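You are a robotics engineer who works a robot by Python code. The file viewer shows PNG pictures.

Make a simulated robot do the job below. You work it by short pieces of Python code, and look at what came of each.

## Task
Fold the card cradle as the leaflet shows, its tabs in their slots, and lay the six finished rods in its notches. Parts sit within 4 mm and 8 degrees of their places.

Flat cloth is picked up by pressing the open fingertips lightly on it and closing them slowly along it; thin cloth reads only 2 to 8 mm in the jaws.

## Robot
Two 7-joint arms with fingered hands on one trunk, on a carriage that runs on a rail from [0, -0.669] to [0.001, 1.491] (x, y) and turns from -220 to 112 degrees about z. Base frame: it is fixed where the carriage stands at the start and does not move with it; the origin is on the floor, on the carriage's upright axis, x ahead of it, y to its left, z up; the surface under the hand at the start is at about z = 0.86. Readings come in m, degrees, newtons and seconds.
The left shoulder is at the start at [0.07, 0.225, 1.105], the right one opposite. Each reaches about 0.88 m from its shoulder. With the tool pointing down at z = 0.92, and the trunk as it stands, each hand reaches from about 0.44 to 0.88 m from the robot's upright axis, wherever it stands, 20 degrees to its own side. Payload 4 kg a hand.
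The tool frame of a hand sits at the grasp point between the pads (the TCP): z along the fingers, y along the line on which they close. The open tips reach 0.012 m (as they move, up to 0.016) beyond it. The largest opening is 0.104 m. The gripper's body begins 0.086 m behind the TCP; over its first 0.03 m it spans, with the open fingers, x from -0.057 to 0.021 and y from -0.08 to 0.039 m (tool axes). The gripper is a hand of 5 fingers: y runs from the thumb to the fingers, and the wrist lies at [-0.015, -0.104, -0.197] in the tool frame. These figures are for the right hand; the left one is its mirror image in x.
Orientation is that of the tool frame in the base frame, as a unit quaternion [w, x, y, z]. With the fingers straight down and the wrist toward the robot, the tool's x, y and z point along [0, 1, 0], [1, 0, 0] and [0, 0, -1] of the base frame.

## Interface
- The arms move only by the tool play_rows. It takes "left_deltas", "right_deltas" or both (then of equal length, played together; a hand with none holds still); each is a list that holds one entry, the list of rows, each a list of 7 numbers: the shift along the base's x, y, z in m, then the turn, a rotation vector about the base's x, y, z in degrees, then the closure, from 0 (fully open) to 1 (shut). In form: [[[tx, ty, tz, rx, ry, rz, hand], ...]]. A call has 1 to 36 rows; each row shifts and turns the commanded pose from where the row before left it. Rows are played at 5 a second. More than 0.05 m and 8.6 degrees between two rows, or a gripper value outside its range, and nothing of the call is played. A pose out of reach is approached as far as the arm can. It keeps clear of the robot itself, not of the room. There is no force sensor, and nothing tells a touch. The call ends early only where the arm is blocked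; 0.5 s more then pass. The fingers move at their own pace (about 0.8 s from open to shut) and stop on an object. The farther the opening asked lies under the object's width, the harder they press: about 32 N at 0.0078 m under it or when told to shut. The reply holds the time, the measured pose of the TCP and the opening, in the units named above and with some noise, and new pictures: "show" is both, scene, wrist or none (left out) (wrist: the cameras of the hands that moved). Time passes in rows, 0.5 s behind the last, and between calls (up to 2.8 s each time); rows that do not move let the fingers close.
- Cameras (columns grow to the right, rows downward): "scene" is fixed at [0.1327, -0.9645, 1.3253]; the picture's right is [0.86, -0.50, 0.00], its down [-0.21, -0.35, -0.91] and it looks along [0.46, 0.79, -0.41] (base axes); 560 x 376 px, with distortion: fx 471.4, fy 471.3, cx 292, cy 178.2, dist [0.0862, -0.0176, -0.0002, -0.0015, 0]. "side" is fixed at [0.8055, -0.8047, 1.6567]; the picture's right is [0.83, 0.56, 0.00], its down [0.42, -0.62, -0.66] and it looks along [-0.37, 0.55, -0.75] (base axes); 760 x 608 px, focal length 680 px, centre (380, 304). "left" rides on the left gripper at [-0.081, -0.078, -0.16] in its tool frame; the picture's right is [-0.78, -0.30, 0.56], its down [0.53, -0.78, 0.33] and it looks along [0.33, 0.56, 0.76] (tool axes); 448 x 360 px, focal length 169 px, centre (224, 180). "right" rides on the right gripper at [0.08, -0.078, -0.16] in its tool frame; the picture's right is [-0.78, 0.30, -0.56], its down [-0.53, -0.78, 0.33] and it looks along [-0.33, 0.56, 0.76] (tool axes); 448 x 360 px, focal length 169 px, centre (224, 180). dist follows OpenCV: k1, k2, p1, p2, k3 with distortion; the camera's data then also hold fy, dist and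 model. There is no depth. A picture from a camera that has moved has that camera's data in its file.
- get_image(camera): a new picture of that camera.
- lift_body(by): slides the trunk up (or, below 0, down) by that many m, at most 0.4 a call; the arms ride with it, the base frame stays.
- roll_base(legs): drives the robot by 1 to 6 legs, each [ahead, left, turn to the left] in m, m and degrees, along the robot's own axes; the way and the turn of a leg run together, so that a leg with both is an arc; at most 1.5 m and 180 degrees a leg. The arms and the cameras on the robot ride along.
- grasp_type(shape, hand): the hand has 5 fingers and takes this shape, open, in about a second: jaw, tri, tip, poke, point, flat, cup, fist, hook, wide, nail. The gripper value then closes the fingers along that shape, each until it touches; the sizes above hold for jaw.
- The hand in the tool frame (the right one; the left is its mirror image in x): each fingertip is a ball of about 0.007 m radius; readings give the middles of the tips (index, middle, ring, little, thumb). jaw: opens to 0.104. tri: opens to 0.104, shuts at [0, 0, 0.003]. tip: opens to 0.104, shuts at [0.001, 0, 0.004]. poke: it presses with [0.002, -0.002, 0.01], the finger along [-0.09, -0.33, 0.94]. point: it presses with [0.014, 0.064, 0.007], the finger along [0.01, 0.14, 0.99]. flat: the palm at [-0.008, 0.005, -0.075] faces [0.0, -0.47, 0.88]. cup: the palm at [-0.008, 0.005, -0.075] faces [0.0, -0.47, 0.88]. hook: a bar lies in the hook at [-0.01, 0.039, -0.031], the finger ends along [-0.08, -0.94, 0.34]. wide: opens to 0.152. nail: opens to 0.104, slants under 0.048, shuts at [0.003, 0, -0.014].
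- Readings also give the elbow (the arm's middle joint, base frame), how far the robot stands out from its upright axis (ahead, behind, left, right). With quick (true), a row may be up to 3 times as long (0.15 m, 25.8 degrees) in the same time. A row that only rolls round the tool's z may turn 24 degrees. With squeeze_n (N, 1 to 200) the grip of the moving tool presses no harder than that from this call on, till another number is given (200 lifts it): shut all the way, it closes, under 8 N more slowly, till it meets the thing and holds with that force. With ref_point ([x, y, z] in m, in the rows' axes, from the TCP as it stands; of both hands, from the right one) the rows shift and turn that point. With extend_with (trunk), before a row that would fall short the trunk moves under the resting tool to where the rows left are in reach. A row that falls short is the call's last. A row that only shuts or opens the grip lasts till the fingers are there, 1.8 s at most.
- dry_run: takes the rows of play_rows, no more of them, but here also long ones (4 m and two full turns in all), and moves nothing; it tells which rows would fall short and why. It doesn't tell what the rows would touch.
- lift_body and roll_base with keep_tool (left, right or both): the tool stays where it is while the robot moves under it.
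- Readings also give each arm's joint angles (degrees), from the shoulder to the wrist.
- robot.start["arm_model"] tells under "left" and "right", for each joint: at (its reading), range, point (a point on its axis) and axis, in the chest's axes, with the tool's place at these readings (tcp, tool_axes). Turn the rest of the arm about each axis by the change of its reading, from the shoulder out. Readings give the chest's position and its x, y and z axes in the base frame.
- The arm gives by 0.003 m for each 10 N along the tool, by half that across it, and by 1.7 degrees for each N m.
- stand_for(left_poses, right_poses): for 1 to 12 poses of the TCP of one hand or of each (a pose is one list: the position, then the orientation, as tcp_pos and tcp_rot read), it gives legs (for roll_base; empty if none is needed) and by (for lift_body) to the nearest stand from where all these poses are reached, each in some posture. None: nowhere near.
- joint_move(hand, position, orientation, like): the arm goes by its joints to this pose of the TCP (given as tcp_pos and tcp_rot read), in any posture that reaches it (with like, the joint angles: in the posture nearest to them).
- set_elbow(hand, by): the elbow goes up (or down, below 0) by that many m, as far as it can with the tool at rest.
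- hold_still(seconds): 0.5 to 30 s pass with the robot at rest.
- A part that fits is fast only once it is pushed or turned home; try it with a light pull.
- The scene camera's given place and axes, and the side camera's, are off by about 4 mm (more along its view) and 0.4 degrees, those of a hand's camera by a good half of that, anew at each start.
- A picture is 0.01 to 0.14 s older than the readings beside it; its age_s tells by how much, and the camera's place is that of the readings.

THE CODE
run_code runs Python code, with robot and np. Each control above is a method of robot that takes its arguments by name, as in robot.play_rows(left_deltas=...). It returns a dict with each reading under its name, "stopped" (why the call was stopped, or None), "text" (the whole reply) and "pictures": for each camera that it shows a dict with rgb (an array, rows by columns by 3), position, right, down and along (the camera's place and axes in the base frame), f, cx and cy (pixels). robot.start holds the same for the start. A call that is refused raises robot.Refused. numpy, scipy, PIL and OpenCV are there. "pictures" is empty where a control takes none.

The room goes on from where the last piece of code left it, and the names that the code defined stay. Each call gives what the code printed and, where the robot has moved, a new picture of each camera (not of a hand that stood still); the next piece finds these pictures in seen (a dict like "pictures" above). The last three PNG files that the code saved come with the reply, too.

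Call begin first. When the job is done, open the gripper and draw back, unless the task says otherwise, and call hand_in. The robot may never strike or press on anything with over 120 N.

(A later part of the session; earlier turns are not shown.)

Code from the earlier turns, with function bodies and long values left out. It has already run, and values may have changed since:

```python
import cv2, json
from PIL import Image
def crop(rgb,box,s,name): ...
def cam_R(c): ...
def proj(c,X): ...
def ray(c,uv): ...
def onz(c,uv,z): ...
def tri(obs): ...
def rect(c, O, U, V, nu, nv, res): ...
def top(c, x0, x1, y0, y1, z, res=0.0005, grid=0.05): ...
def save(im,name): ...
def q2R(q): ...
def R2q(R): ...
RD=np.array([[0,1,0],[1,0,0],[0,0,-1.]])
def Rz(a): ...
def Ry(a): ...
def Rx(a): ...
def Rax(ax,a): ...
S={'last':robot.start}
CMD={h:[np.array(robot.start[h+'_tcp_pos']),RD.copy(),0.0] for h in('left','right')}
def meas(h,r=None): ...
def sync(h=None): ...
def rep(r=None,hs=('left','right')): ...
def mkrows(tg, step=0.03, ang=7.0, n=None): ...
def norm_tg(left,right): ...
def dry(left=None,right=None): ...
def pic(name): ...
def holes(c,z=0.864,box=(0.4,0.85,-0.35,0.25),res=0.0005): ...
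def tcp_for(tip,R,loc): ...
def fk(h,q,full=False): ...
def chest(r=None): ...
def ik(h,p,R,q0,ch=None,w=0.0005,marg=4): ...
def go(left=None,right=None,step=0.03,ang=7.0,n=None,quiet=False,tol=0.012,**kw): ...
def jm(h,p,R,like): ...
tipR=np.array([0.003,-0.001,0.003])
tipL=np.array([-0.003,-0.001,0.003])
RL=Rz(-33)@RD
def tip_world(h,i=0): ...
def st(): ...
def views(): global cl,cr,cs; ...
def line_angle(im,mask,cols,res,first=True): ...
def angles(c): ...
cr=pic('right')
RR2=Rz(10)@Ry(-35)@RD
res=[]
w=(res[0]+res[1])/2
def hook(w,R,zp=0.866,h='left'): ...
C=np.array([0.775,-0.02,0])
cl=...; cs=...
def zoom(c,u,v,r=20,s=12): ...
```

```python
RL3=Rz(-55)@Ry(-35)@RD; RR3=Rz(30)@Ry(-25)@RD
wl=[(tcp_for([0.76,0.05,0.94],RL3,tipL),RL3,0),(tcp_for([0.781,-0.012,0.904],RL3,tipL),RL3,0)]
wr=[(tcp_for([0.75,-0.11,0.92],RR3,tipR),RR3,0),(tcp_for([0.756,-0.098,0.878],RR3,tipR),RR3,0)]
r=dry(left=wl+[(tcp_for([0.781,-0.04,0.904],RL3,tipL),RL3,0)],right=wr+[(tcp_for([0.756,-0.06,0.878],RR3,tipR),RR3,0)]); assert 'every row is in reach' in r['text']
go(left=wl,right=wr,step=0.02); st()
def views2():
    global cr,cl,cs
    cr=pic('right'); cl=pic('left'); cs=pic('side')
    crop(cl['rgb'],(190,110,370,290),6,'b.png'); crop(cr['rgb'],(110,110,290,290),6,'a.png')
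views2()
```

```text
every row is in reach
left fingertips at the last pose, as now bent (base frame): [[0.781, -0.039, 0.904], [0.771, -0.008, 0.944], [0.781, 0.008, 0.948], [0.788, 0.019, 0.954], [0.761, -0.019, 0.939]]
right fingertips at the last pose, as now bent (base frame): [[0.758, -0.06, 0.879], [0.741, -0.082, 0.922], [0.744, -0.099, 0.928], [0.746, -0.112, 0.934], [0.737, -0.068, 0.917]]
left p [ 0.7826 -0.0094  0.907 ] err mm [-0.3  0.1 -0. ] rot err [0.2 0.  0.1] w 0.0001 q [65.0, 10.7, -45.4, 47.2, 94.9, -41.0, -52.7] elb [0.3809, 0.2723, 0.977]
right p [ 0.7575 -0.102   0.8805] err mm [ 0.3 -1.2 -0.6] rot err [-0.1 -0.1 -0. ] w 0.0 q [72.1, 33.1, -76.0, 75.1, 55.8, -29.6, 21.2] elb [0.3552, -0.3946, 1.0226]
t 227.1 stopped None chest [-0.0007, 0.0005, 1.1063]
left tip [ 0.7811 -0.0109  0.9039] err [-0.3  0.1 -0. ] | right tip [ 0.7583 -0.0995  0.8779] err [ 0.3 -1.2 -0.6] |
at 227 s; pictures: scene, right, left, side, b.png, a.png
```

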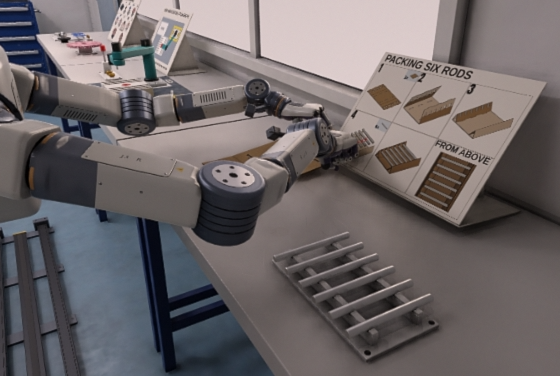

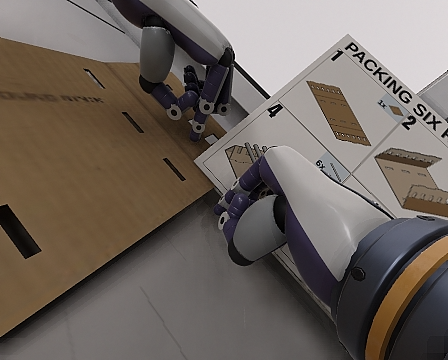

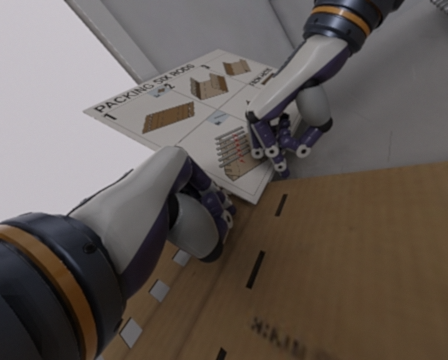

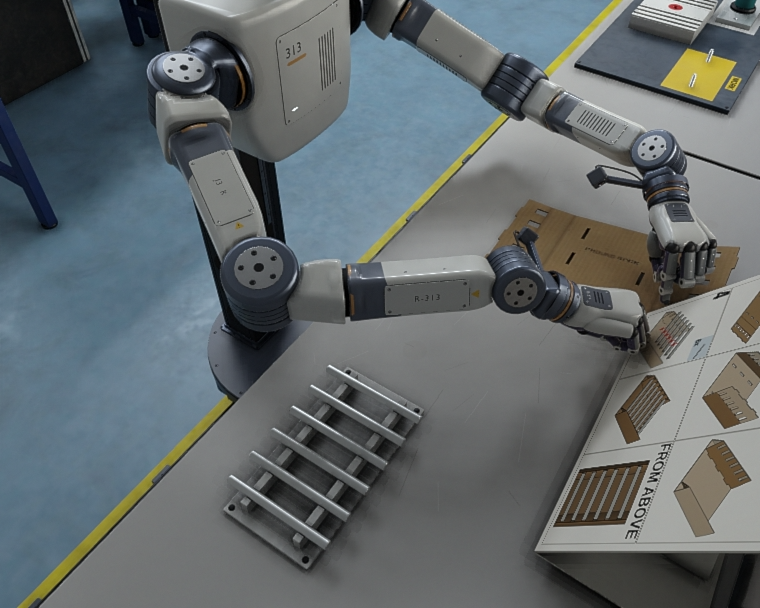

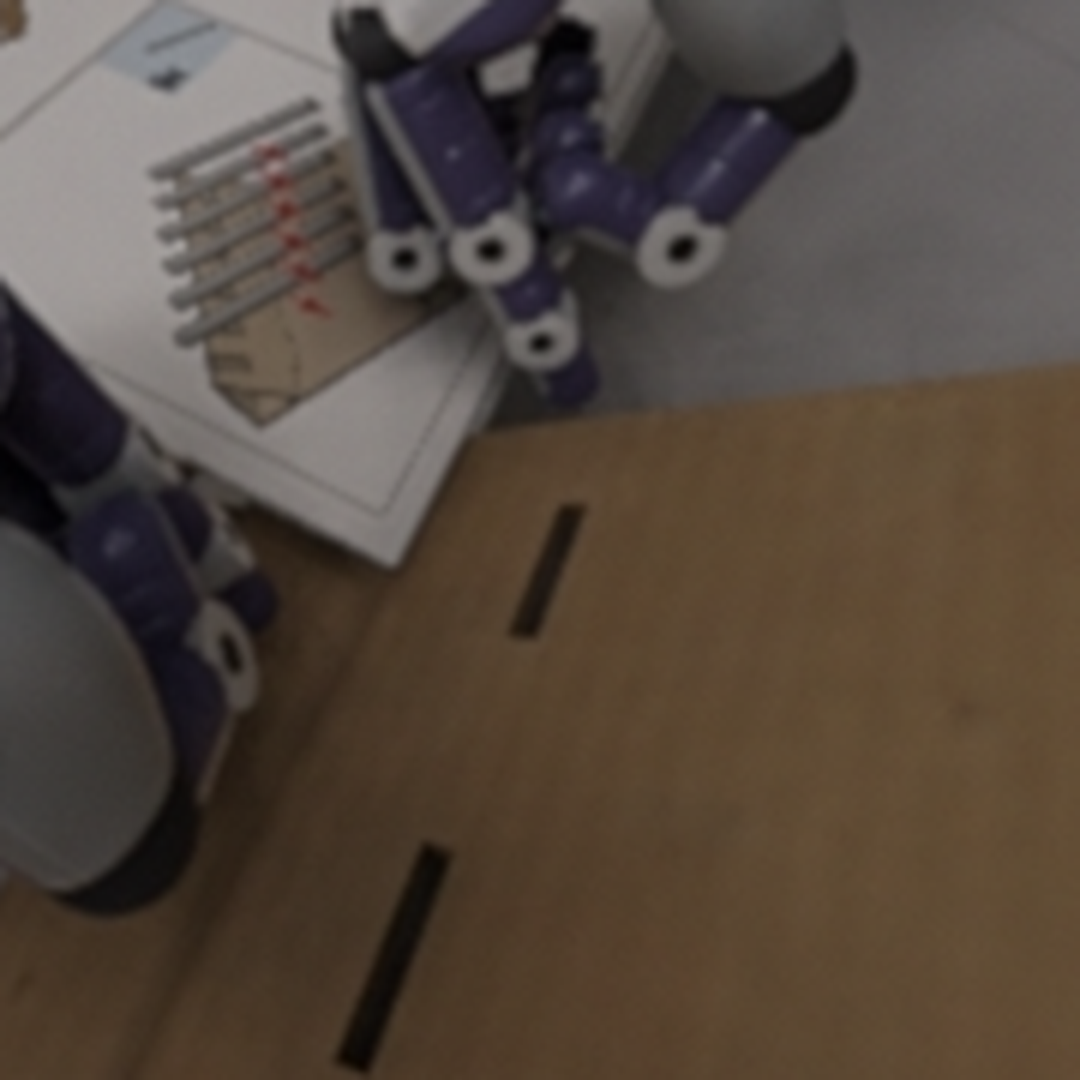

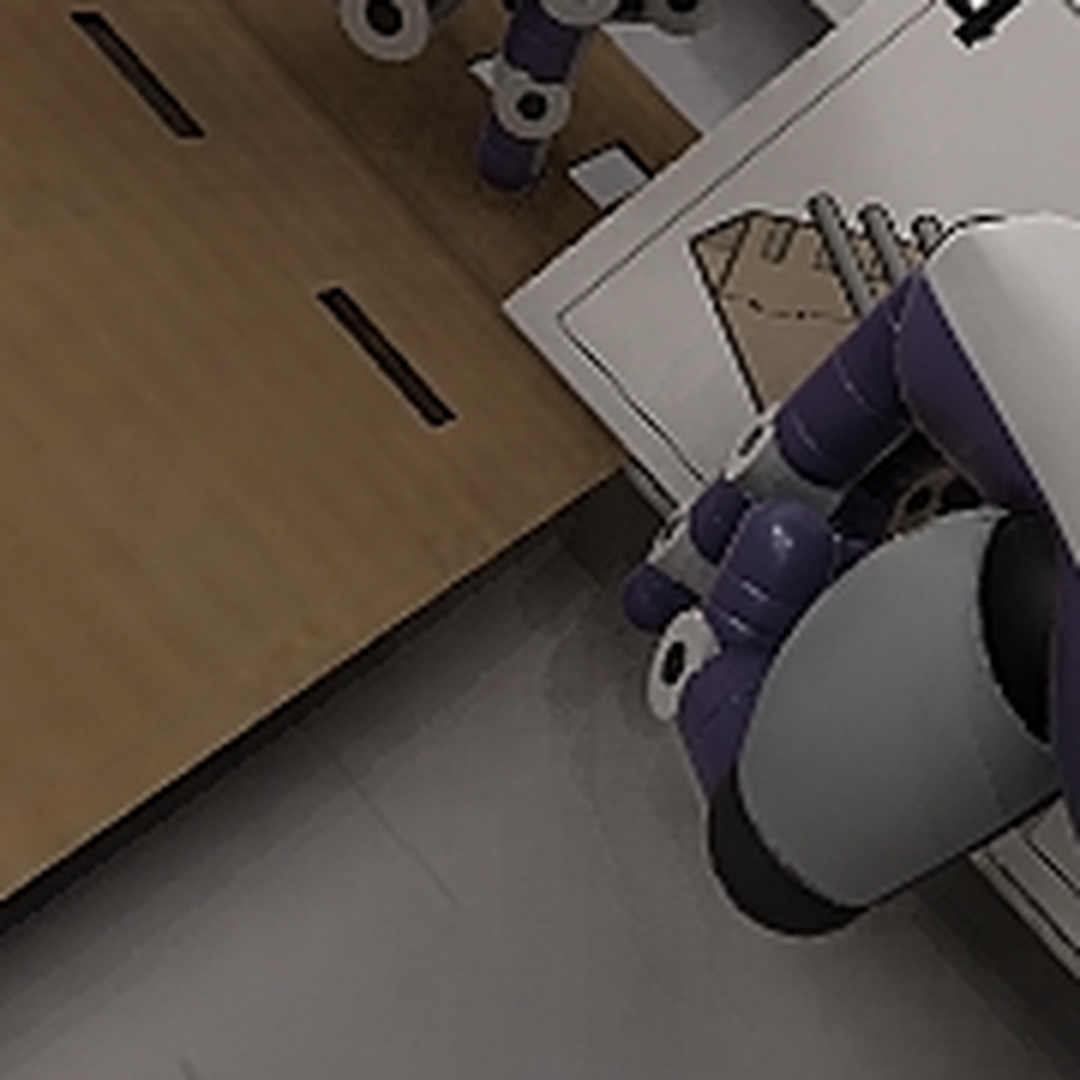

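```python
go(left=(CMD['left'][0]+[0,-0.018,-0.001],RL3,0),right=(CMD['right'][0]+[0.002,0.016,0],RR3,0),step=0.004,quiet=True); st()
for k in range(8):
    go(right=(CMD['right'][0]+[0,0.003,0],RR3,0),step=0.0016,quiet=True); st()
    if np.linalg.norm(meas('right')[0]-CMD['right'][0])>0.006: break
views2()
```

```text
left tip [ 0.7792 -0.0275  0.9034] err [-0.8  1.1  1. ] | right tip [ 0.7591 -0.0826  0.8779] err [-0.9 -0.3 -0.6] | 
left tip [ 0.7798 -0.0268  0.9038] err [-0.3  1.2  0.7] | right tip [ 0.7603 -0.0803  0.8782] err [ 0.9 -0.7 -0. ] | 
left tip [ 0.7807 -0.0244  0.9031] err [ 0.6  3.6 -0. ] | right tip [ 0.7587 -0.0804  0.876 ] err [ 0.8 -4.2 -1.3] | 
left tip [ 0.7826 -0.0228  0.9017] err [ 0.7  6.1 -0.8] | right tip [ 0.7623 -0.0784  0.8772] err [ 2.  -5.5 -1.7] |
at 231 s; pictures: scene, right, left, side, b.png, a.png
```

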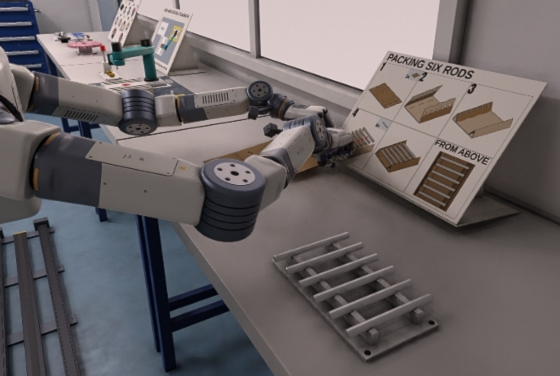

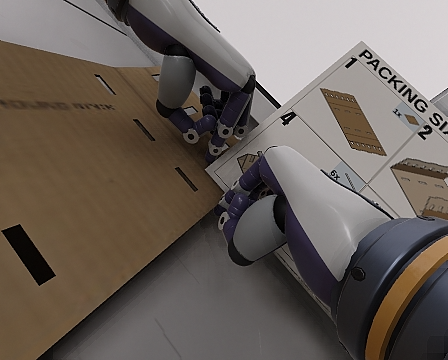

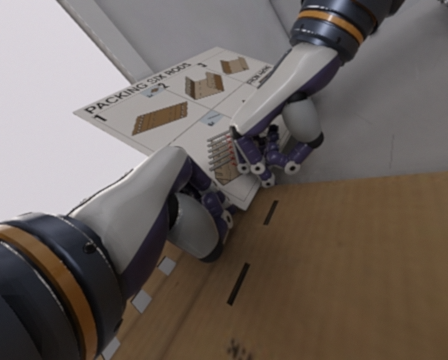

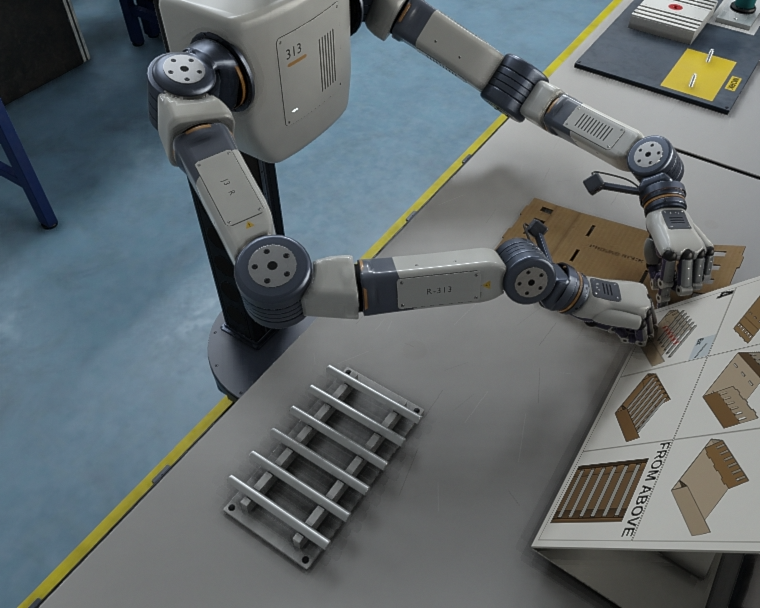

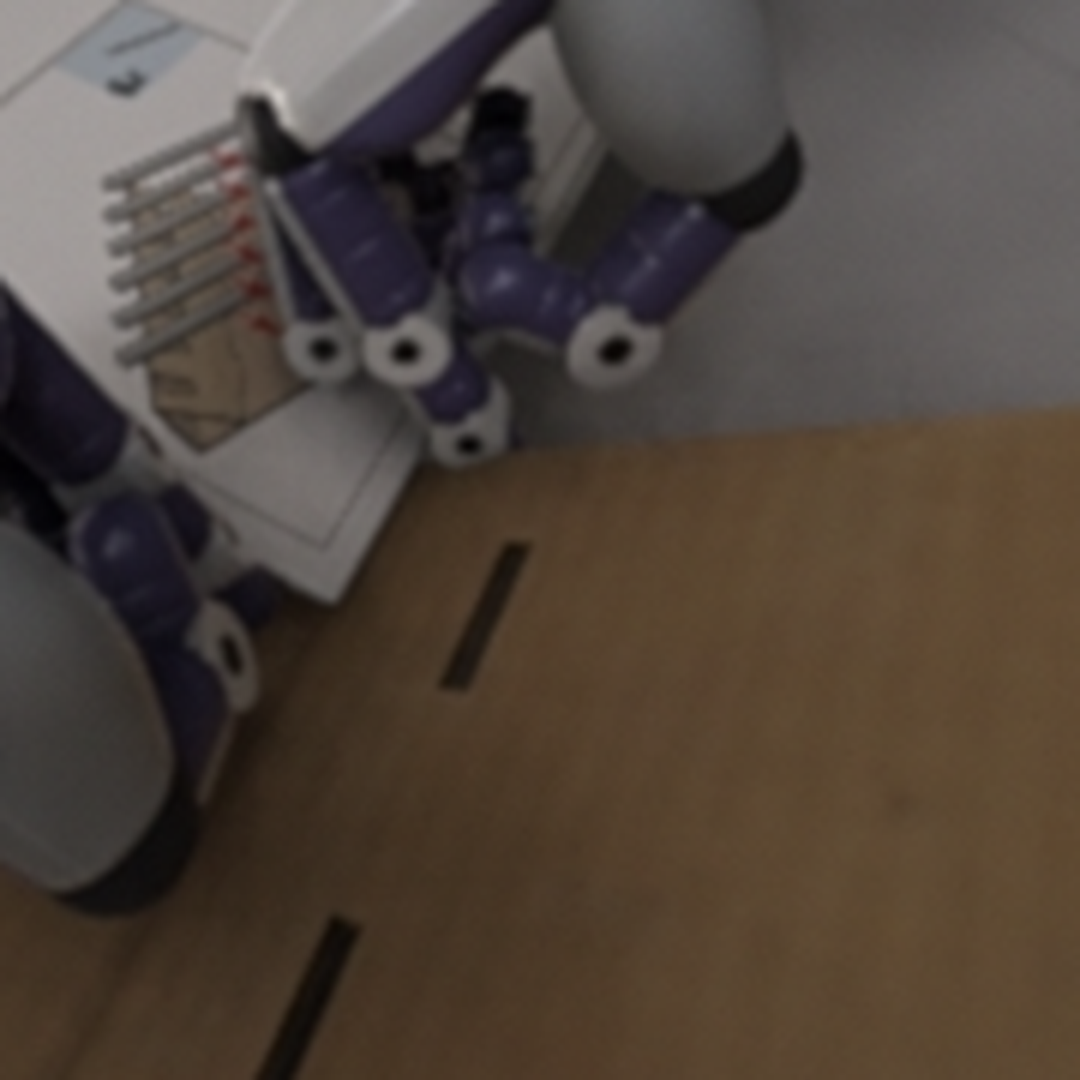

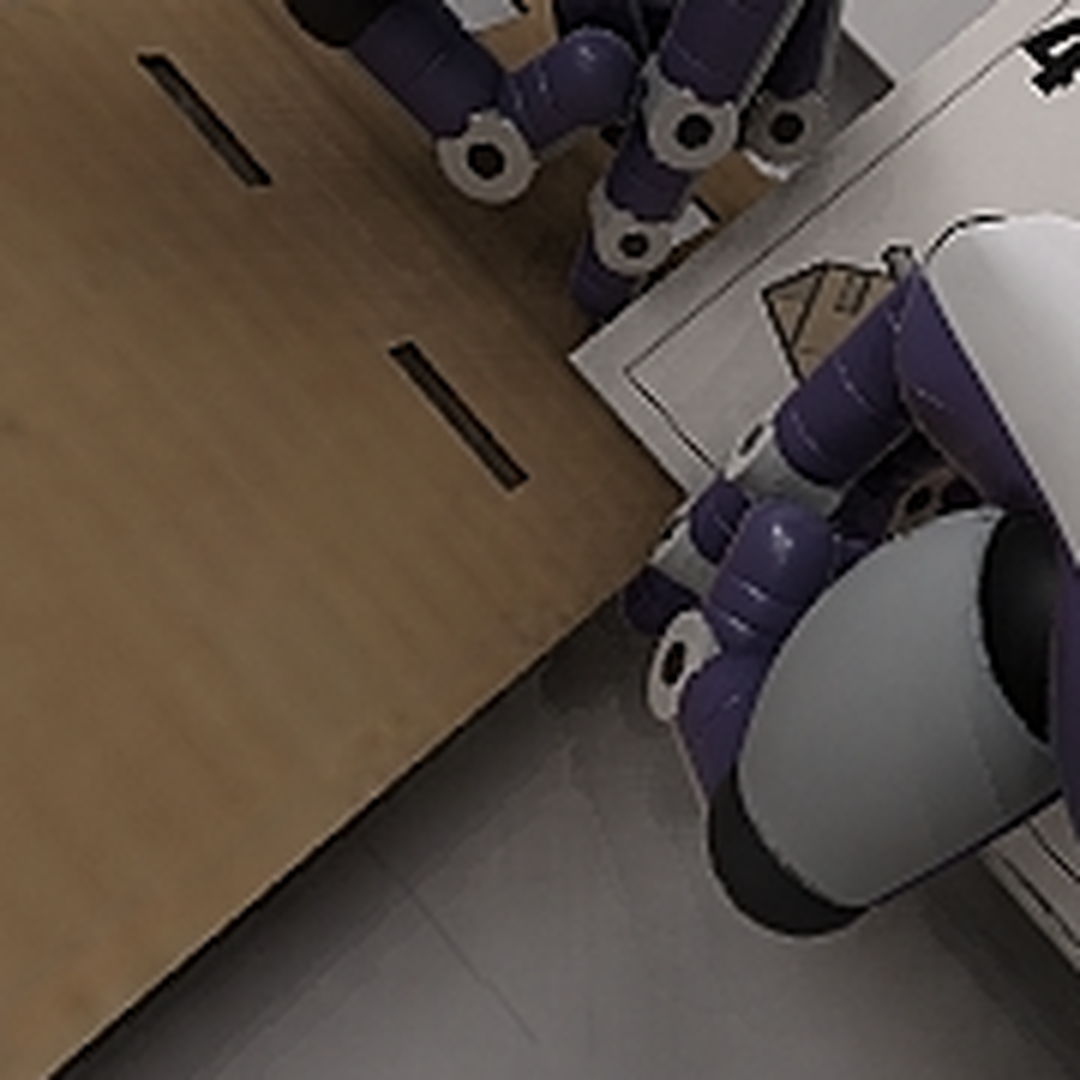

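```python
def gap(): 
    a,b=tip_world('left'),tip_world('right'); return np.round((a-b)*1000,1)
for k in range(3):
    S['last']=robot.hold_still(seconds=1.5); st(); print(gap())
for k in range(4):
    go(left=(CMD['left'][0]+[0,0,-0.003],RL3,0),right=(CMD['right'][0]+[0,0,-0.002],RR3,0),step=0.0016,quiet=True,tol=0.016); st(); print(gap())
views2()
```

```text
left tip [ 0.7809 -0.024   0.9028] err [-1.   6.4 -0.9] | right tip [ 0.7622 -0.0783  0.8768] err [ 1.9 -5.5 -1.7] | 
[18.7 54.3 26. ]
left tip [ 0.7808 -0.0239  0.9027] err [-1.1  6.5 -1. ] | right tip [ 0.7616 -0.0789  0.8773] err [ 1.9 -5.5 -1.7] | 
[19.2 55.  25.4]
left tip [ 0.7815 -0.0241  0.9035] err [-1.1  6.6 -1. ] | right tip [ 0.7623 -0.0787  0.8766] err [ 1.9 -5.5 -1.7] | 
[19.1 54.6 26.8]
left tip [ 0.7845 -0.0259  0.9002] err [ 0.9  5.4 -0.6] | right tip [ 0.7591 -0.0773  0.8742] err [ 0.  -4.5 -1.9] | 
[25.4 51.4 26. ]
left tip [ 0.7841 -0.0239  0.8976] err [ 0.5  7.4 -0.2] | right tip [ 0.7623 -0.0778  0.8737] err [ 1.5 -5.1 -0.6] | 
[21.8 53.9 23.9]
left tip [ 0.7839 -0.0248  0.8967] err [0.3 6.5 1.9] | right tip [ 0.7618 -0.0779  0.8719] err [ 1.  -5.2 -0.4] | 
[22.1 53.1 24.8]
left tip [ 0.7836 -0.0262  0.8959] err [-0.   6.4  3.4] | right tip [ 0.762  -0.0773  0.8721] err [ 0.3 -5.   1.7] | 
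[21.6 51.1 23.8]
at 239 s; pictures: scene, right, left, side, b.png, a.png
```

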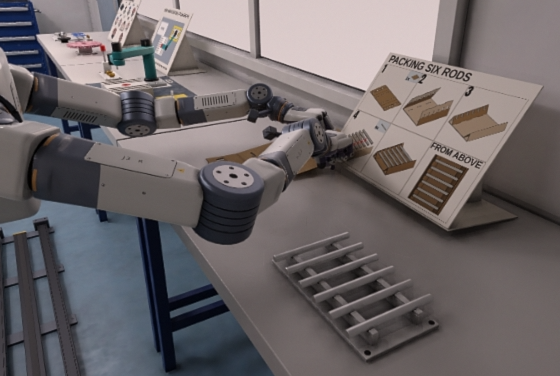

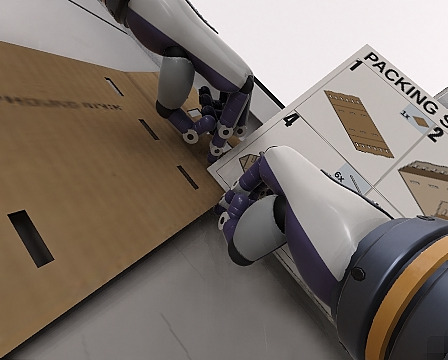

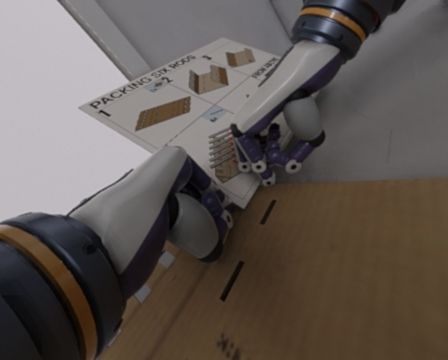

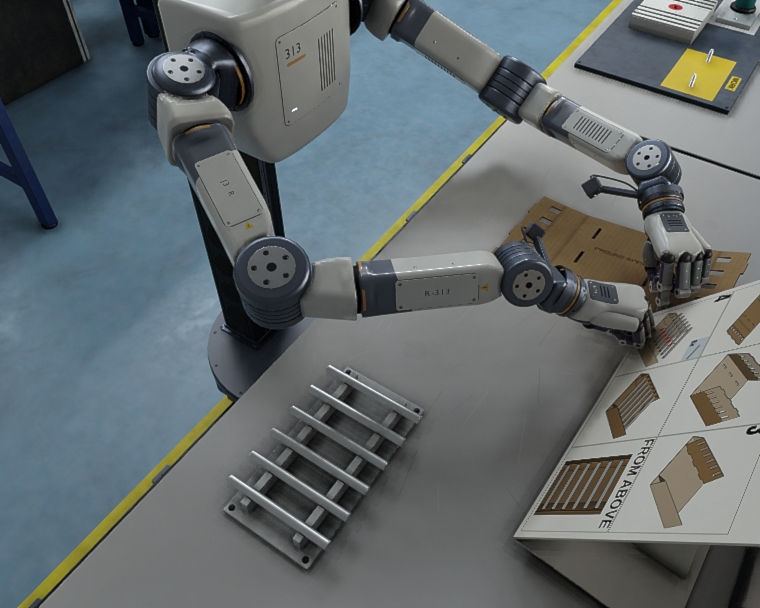

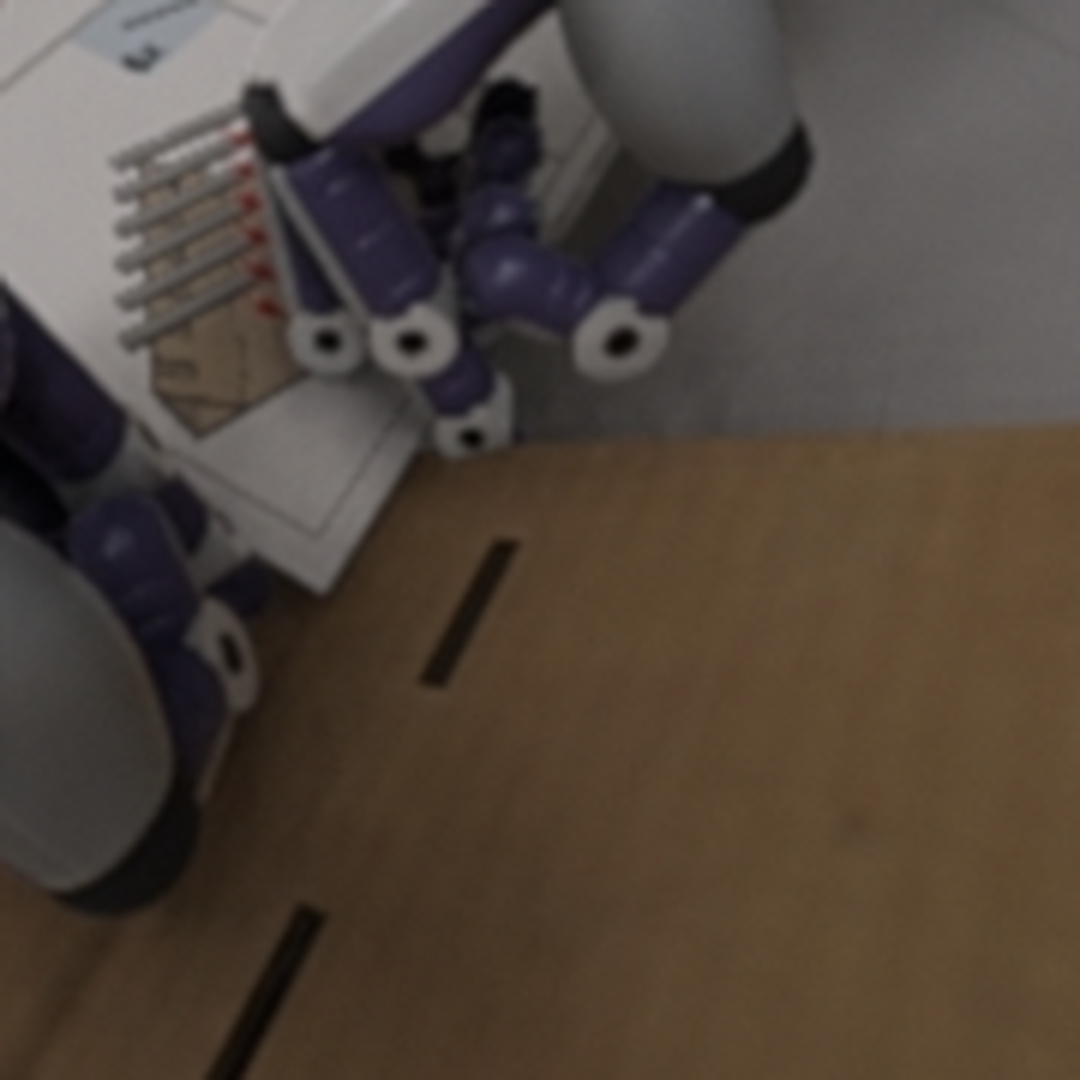

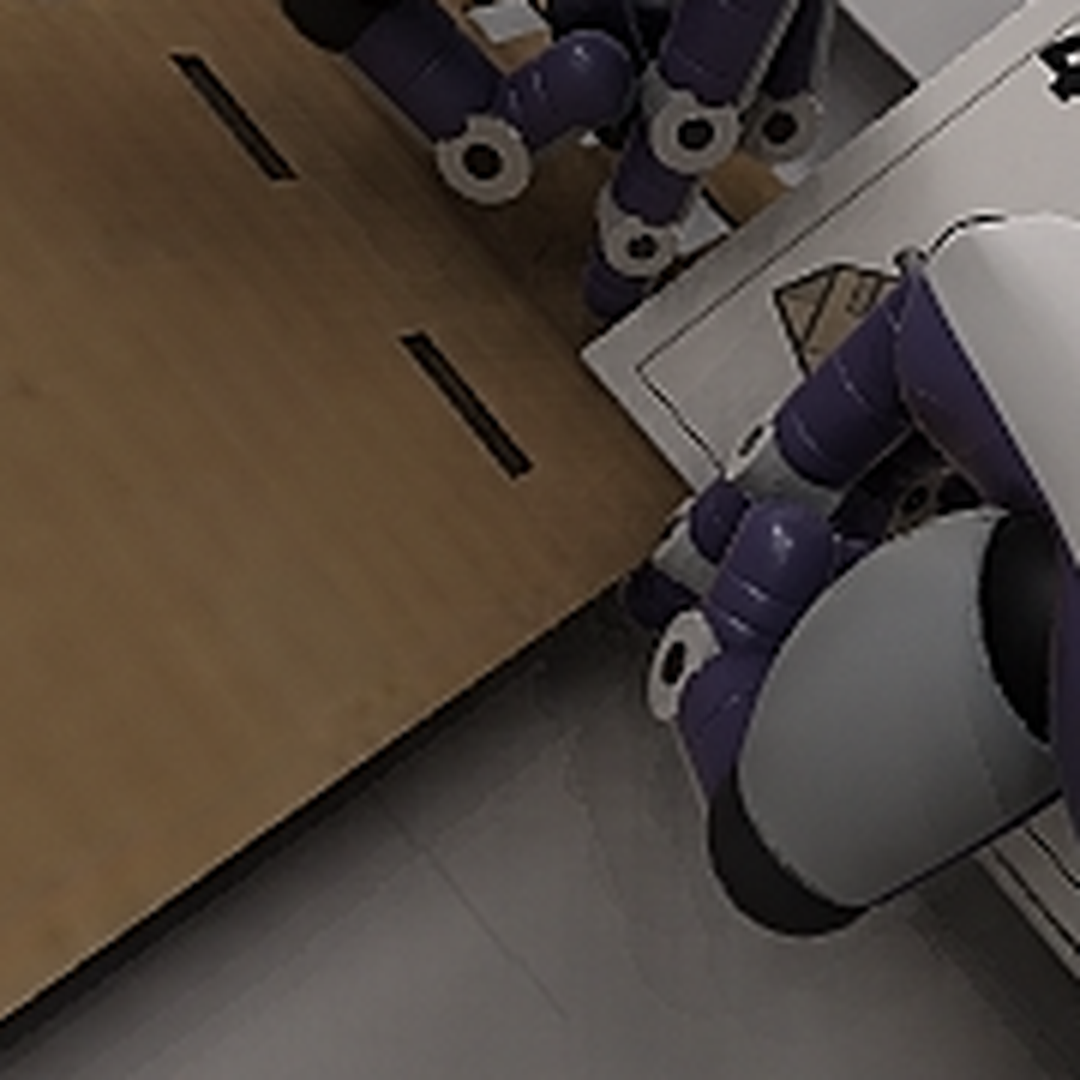

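```python
def give():
    e=[(meas(h)[0]-CMD[h][0])*1000 for h in('left','right')]; return round(e[0][1]-e[1][1],1),np.round(e[0],1),np.round(e[1],1)
for k in range(6):
    S['last']=robot.hold_still(seconds=1.0); c=pic('side'); print(give())
views2()
```

```text
(np.float64(12.2), array([0.1, 6.4, 3. ]), array([ 0.6, -5.7,  1. ]))
(np.float64(12.7), array([0.2, 6.5, 3. ]), array([ 0.1, -6.1,  0.9]))
(np.float64(12.5), array([0.2, 6.5, 3. ]), array([ 0.2, -5.9,  0.8]))
(np.float64(12.4), array([0.3, 6.4, 3. ]), array([ 0.4, -5.9,  0.9]))
(np.float64(12.1), array([0.3, 6.4, 3. ]), array([ 0.7, -5.6,  0.8]))
(np.float64(12.0), array([0.3, 6.4, 3. ]), array([ 0.7, -5.5,  0.8]))
at 245 s; pictures: scene, side, b.png, a.png
```

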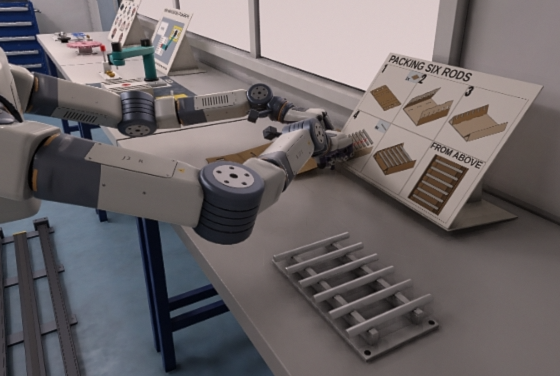

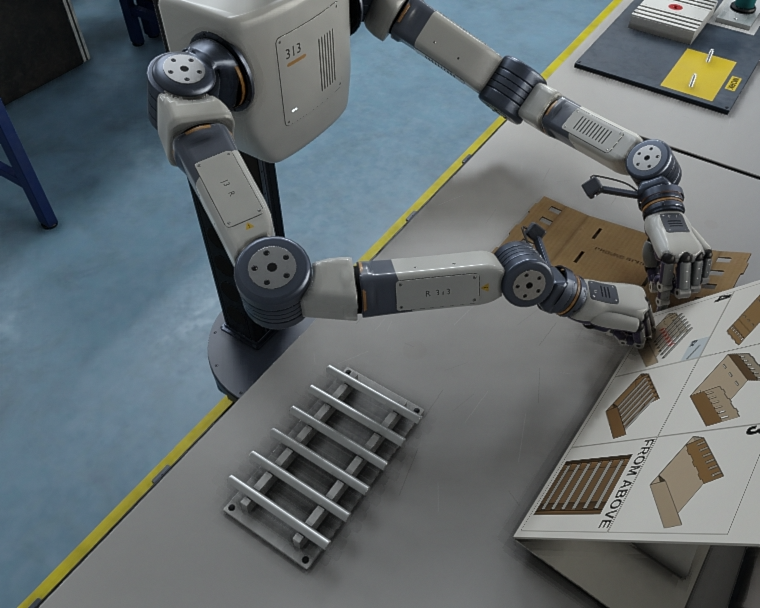

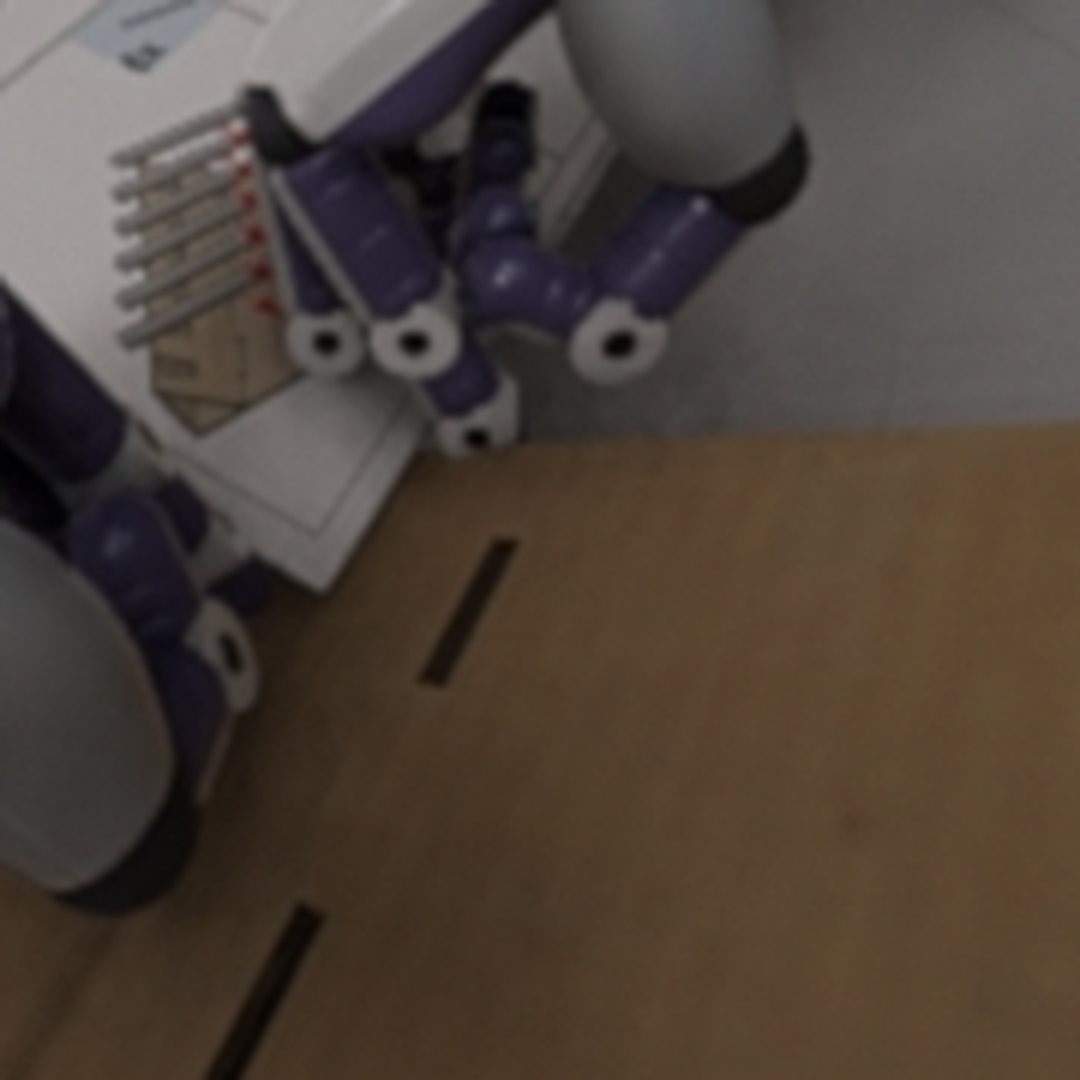

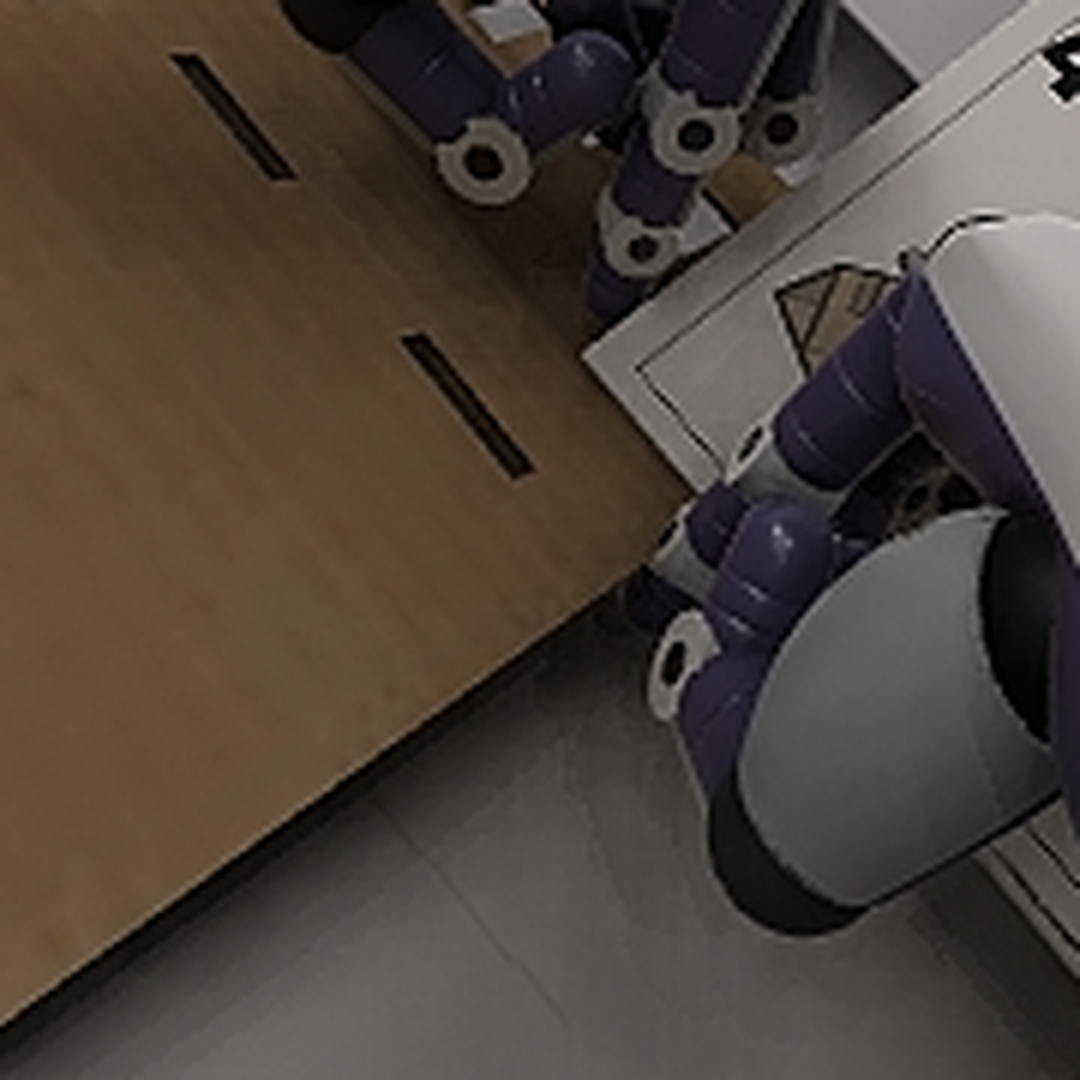

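```python
for k in range(6):
    go(left=(CMD['left'][0]+[0,0,-0.002],RL3,0),step=0.0011,quiet=True,tol=0.016); print(give(),np.round(tip_world('left'),4))
    if give()[1][2]>9: break
for k in range(3):
    S['last']=robot.hold_still(seconds=1.0); print(give())
views2()
```

```text
(np.float64(11.4), array([0.8, 6.4, 5.4]), array([-0.8, -4.9,  1.4])) [ 0.7844 -0.0262  0.896 ]
(np.float64(11.6), array([0.6, 6.5, 7.2]), array([-0.9, -5. ,  1.4])) [ 0.7842 -0.0261  0.8958]
(np.float64(11.7), array([0.4, 6.6, 8.9]), array([-0.2, -5. ,  0.1])) [ 0.784  -0.026   0.8955]
(np.float64(8.5), array([ 0.3,  5.4, 11.2]), array([-0.2, -3. ,  1.4])) [ 0.7839 -0.0272  0.8958]
(np.float64(8.0), array([ 0.3,  5.4, 11.3]), array([-0.5, -2.5,  1.1]))
(np.float64(8.5), array([ 0.2,  5.5, 11.2]), array([-1. , -2.9,  1. ]))
(np.float64(9.7), array([ 0.2,  5.6, 11.1]), array([-2.6, -4. ,  0.9]))
at 252 s; pictures: scene, side, b.png, a.png
```

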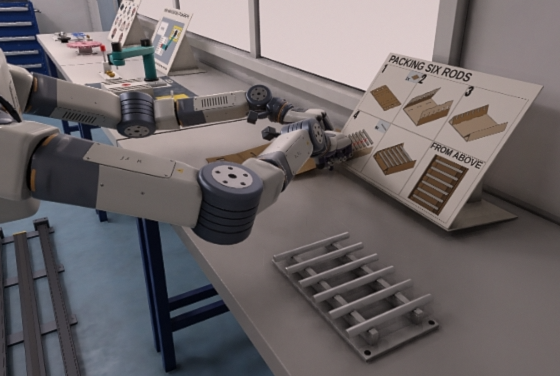

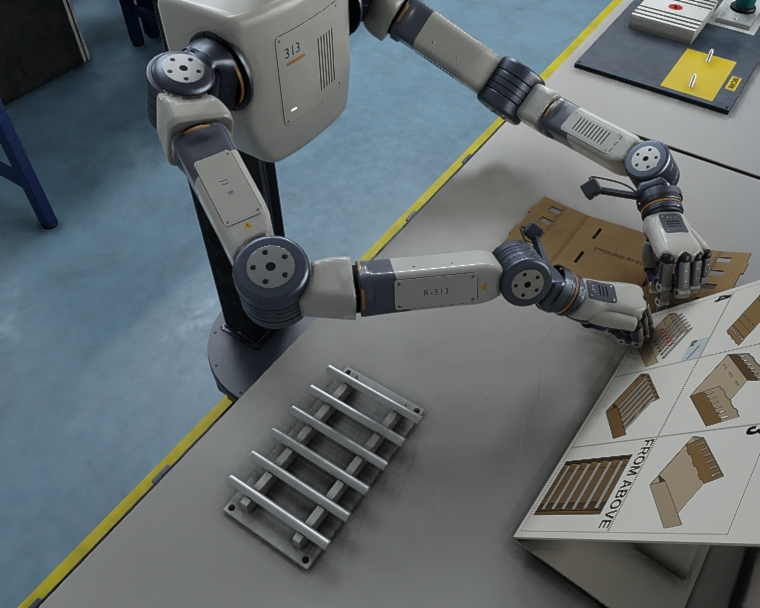

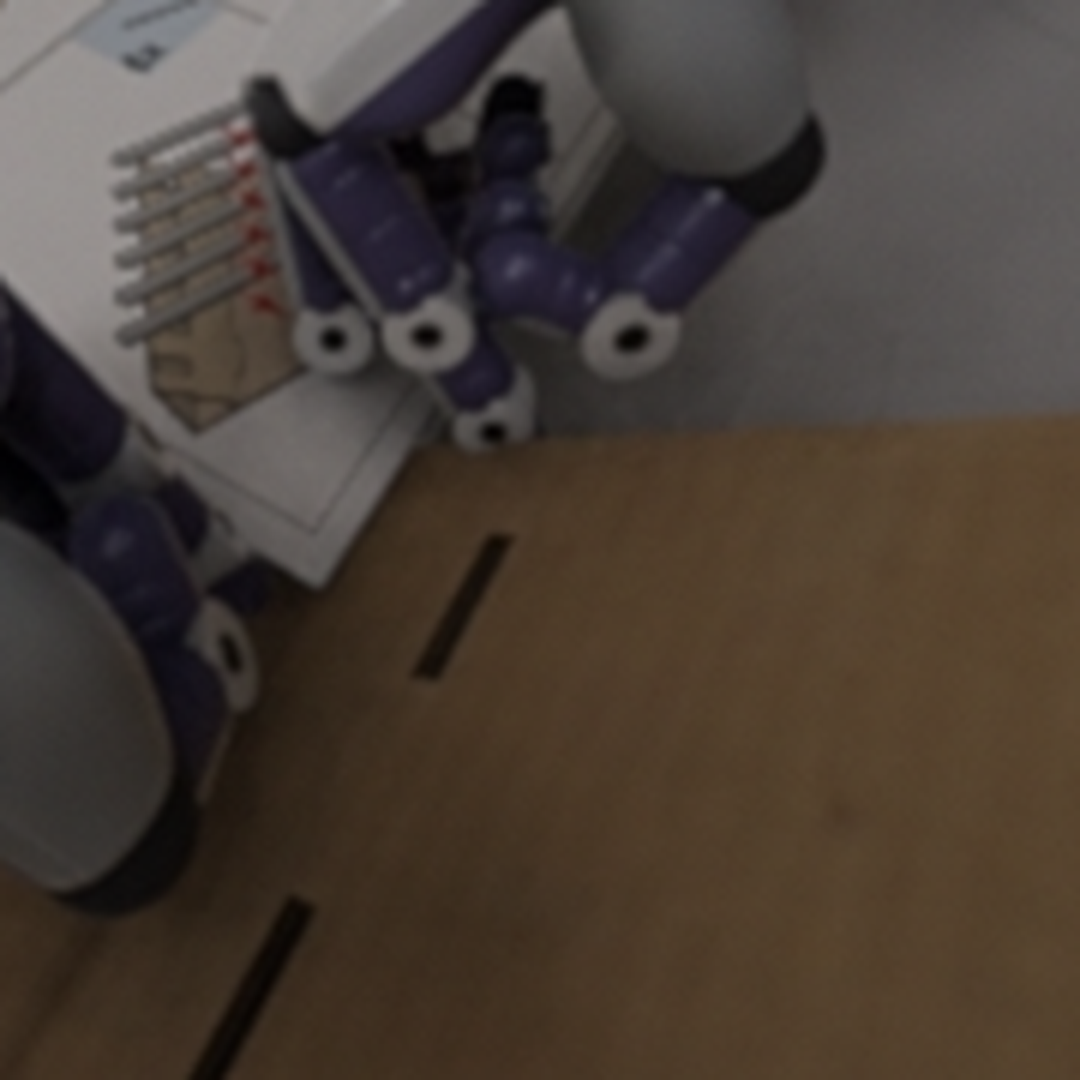

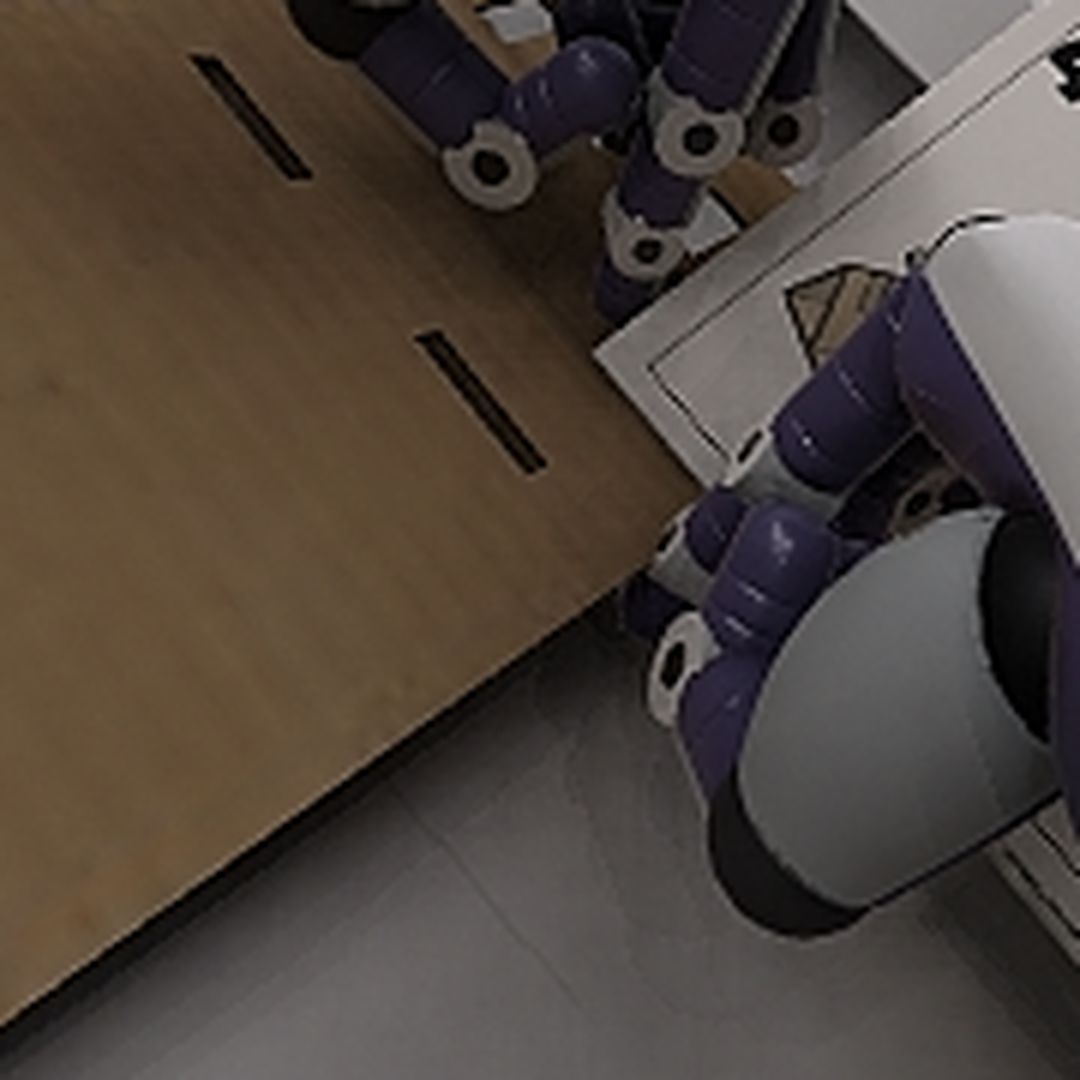

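```python
go(left=(CMD['left'][0]+[0,0.005,0.012],RL3,0),right=(CMD['right'][0]+[0,-0.006,0],RR3,0),step=0.002,tol=0.02,quiet=True)
go(left=(CMD['left'][0]+[-0.01,0.03,0.015],RL3,0),right=(CMD['right'][0]+[-0.01,-0.025,0.005],RR3,0),step=0.006,tol=0.02)
views2(); sc=pic('scene')
save(np.hstack([zoom(cr,195,165,30,10),zoom(cl,275,175,30,10)]),'a.png')
save(np.hstack([zoom(sc,450,228,25,12),zoom(cs,518,538,25,12)]),'c.png')
```

```text
left p [0.7718 0.0075 0.9132] err mm [-1.1  0.   0.2] rot err [0.1 0.  0.1] w 0.0001 q [63.9, 14.7, -46.5, 53.2, 94.5, -41.1, -49.2] elb [0.376, 0.297, 0.9735]
right p [ 0.7483 -0.1065  0.8784] err mm [-0.9  0.3  0.3] rot err [-0.1 -0.  -0.1] w 0.0 q [71.5, 34.9, -76.1, 77.5, 54.5, -29.6, 22.8] elb [0.3464, -0.4054, 1.019]
t 255.5 stopped None chest [0.0003, 0.0006, 1.1072]
at 256 s; pictures: scene, right, left, side, b.png, a.png, c.png
```

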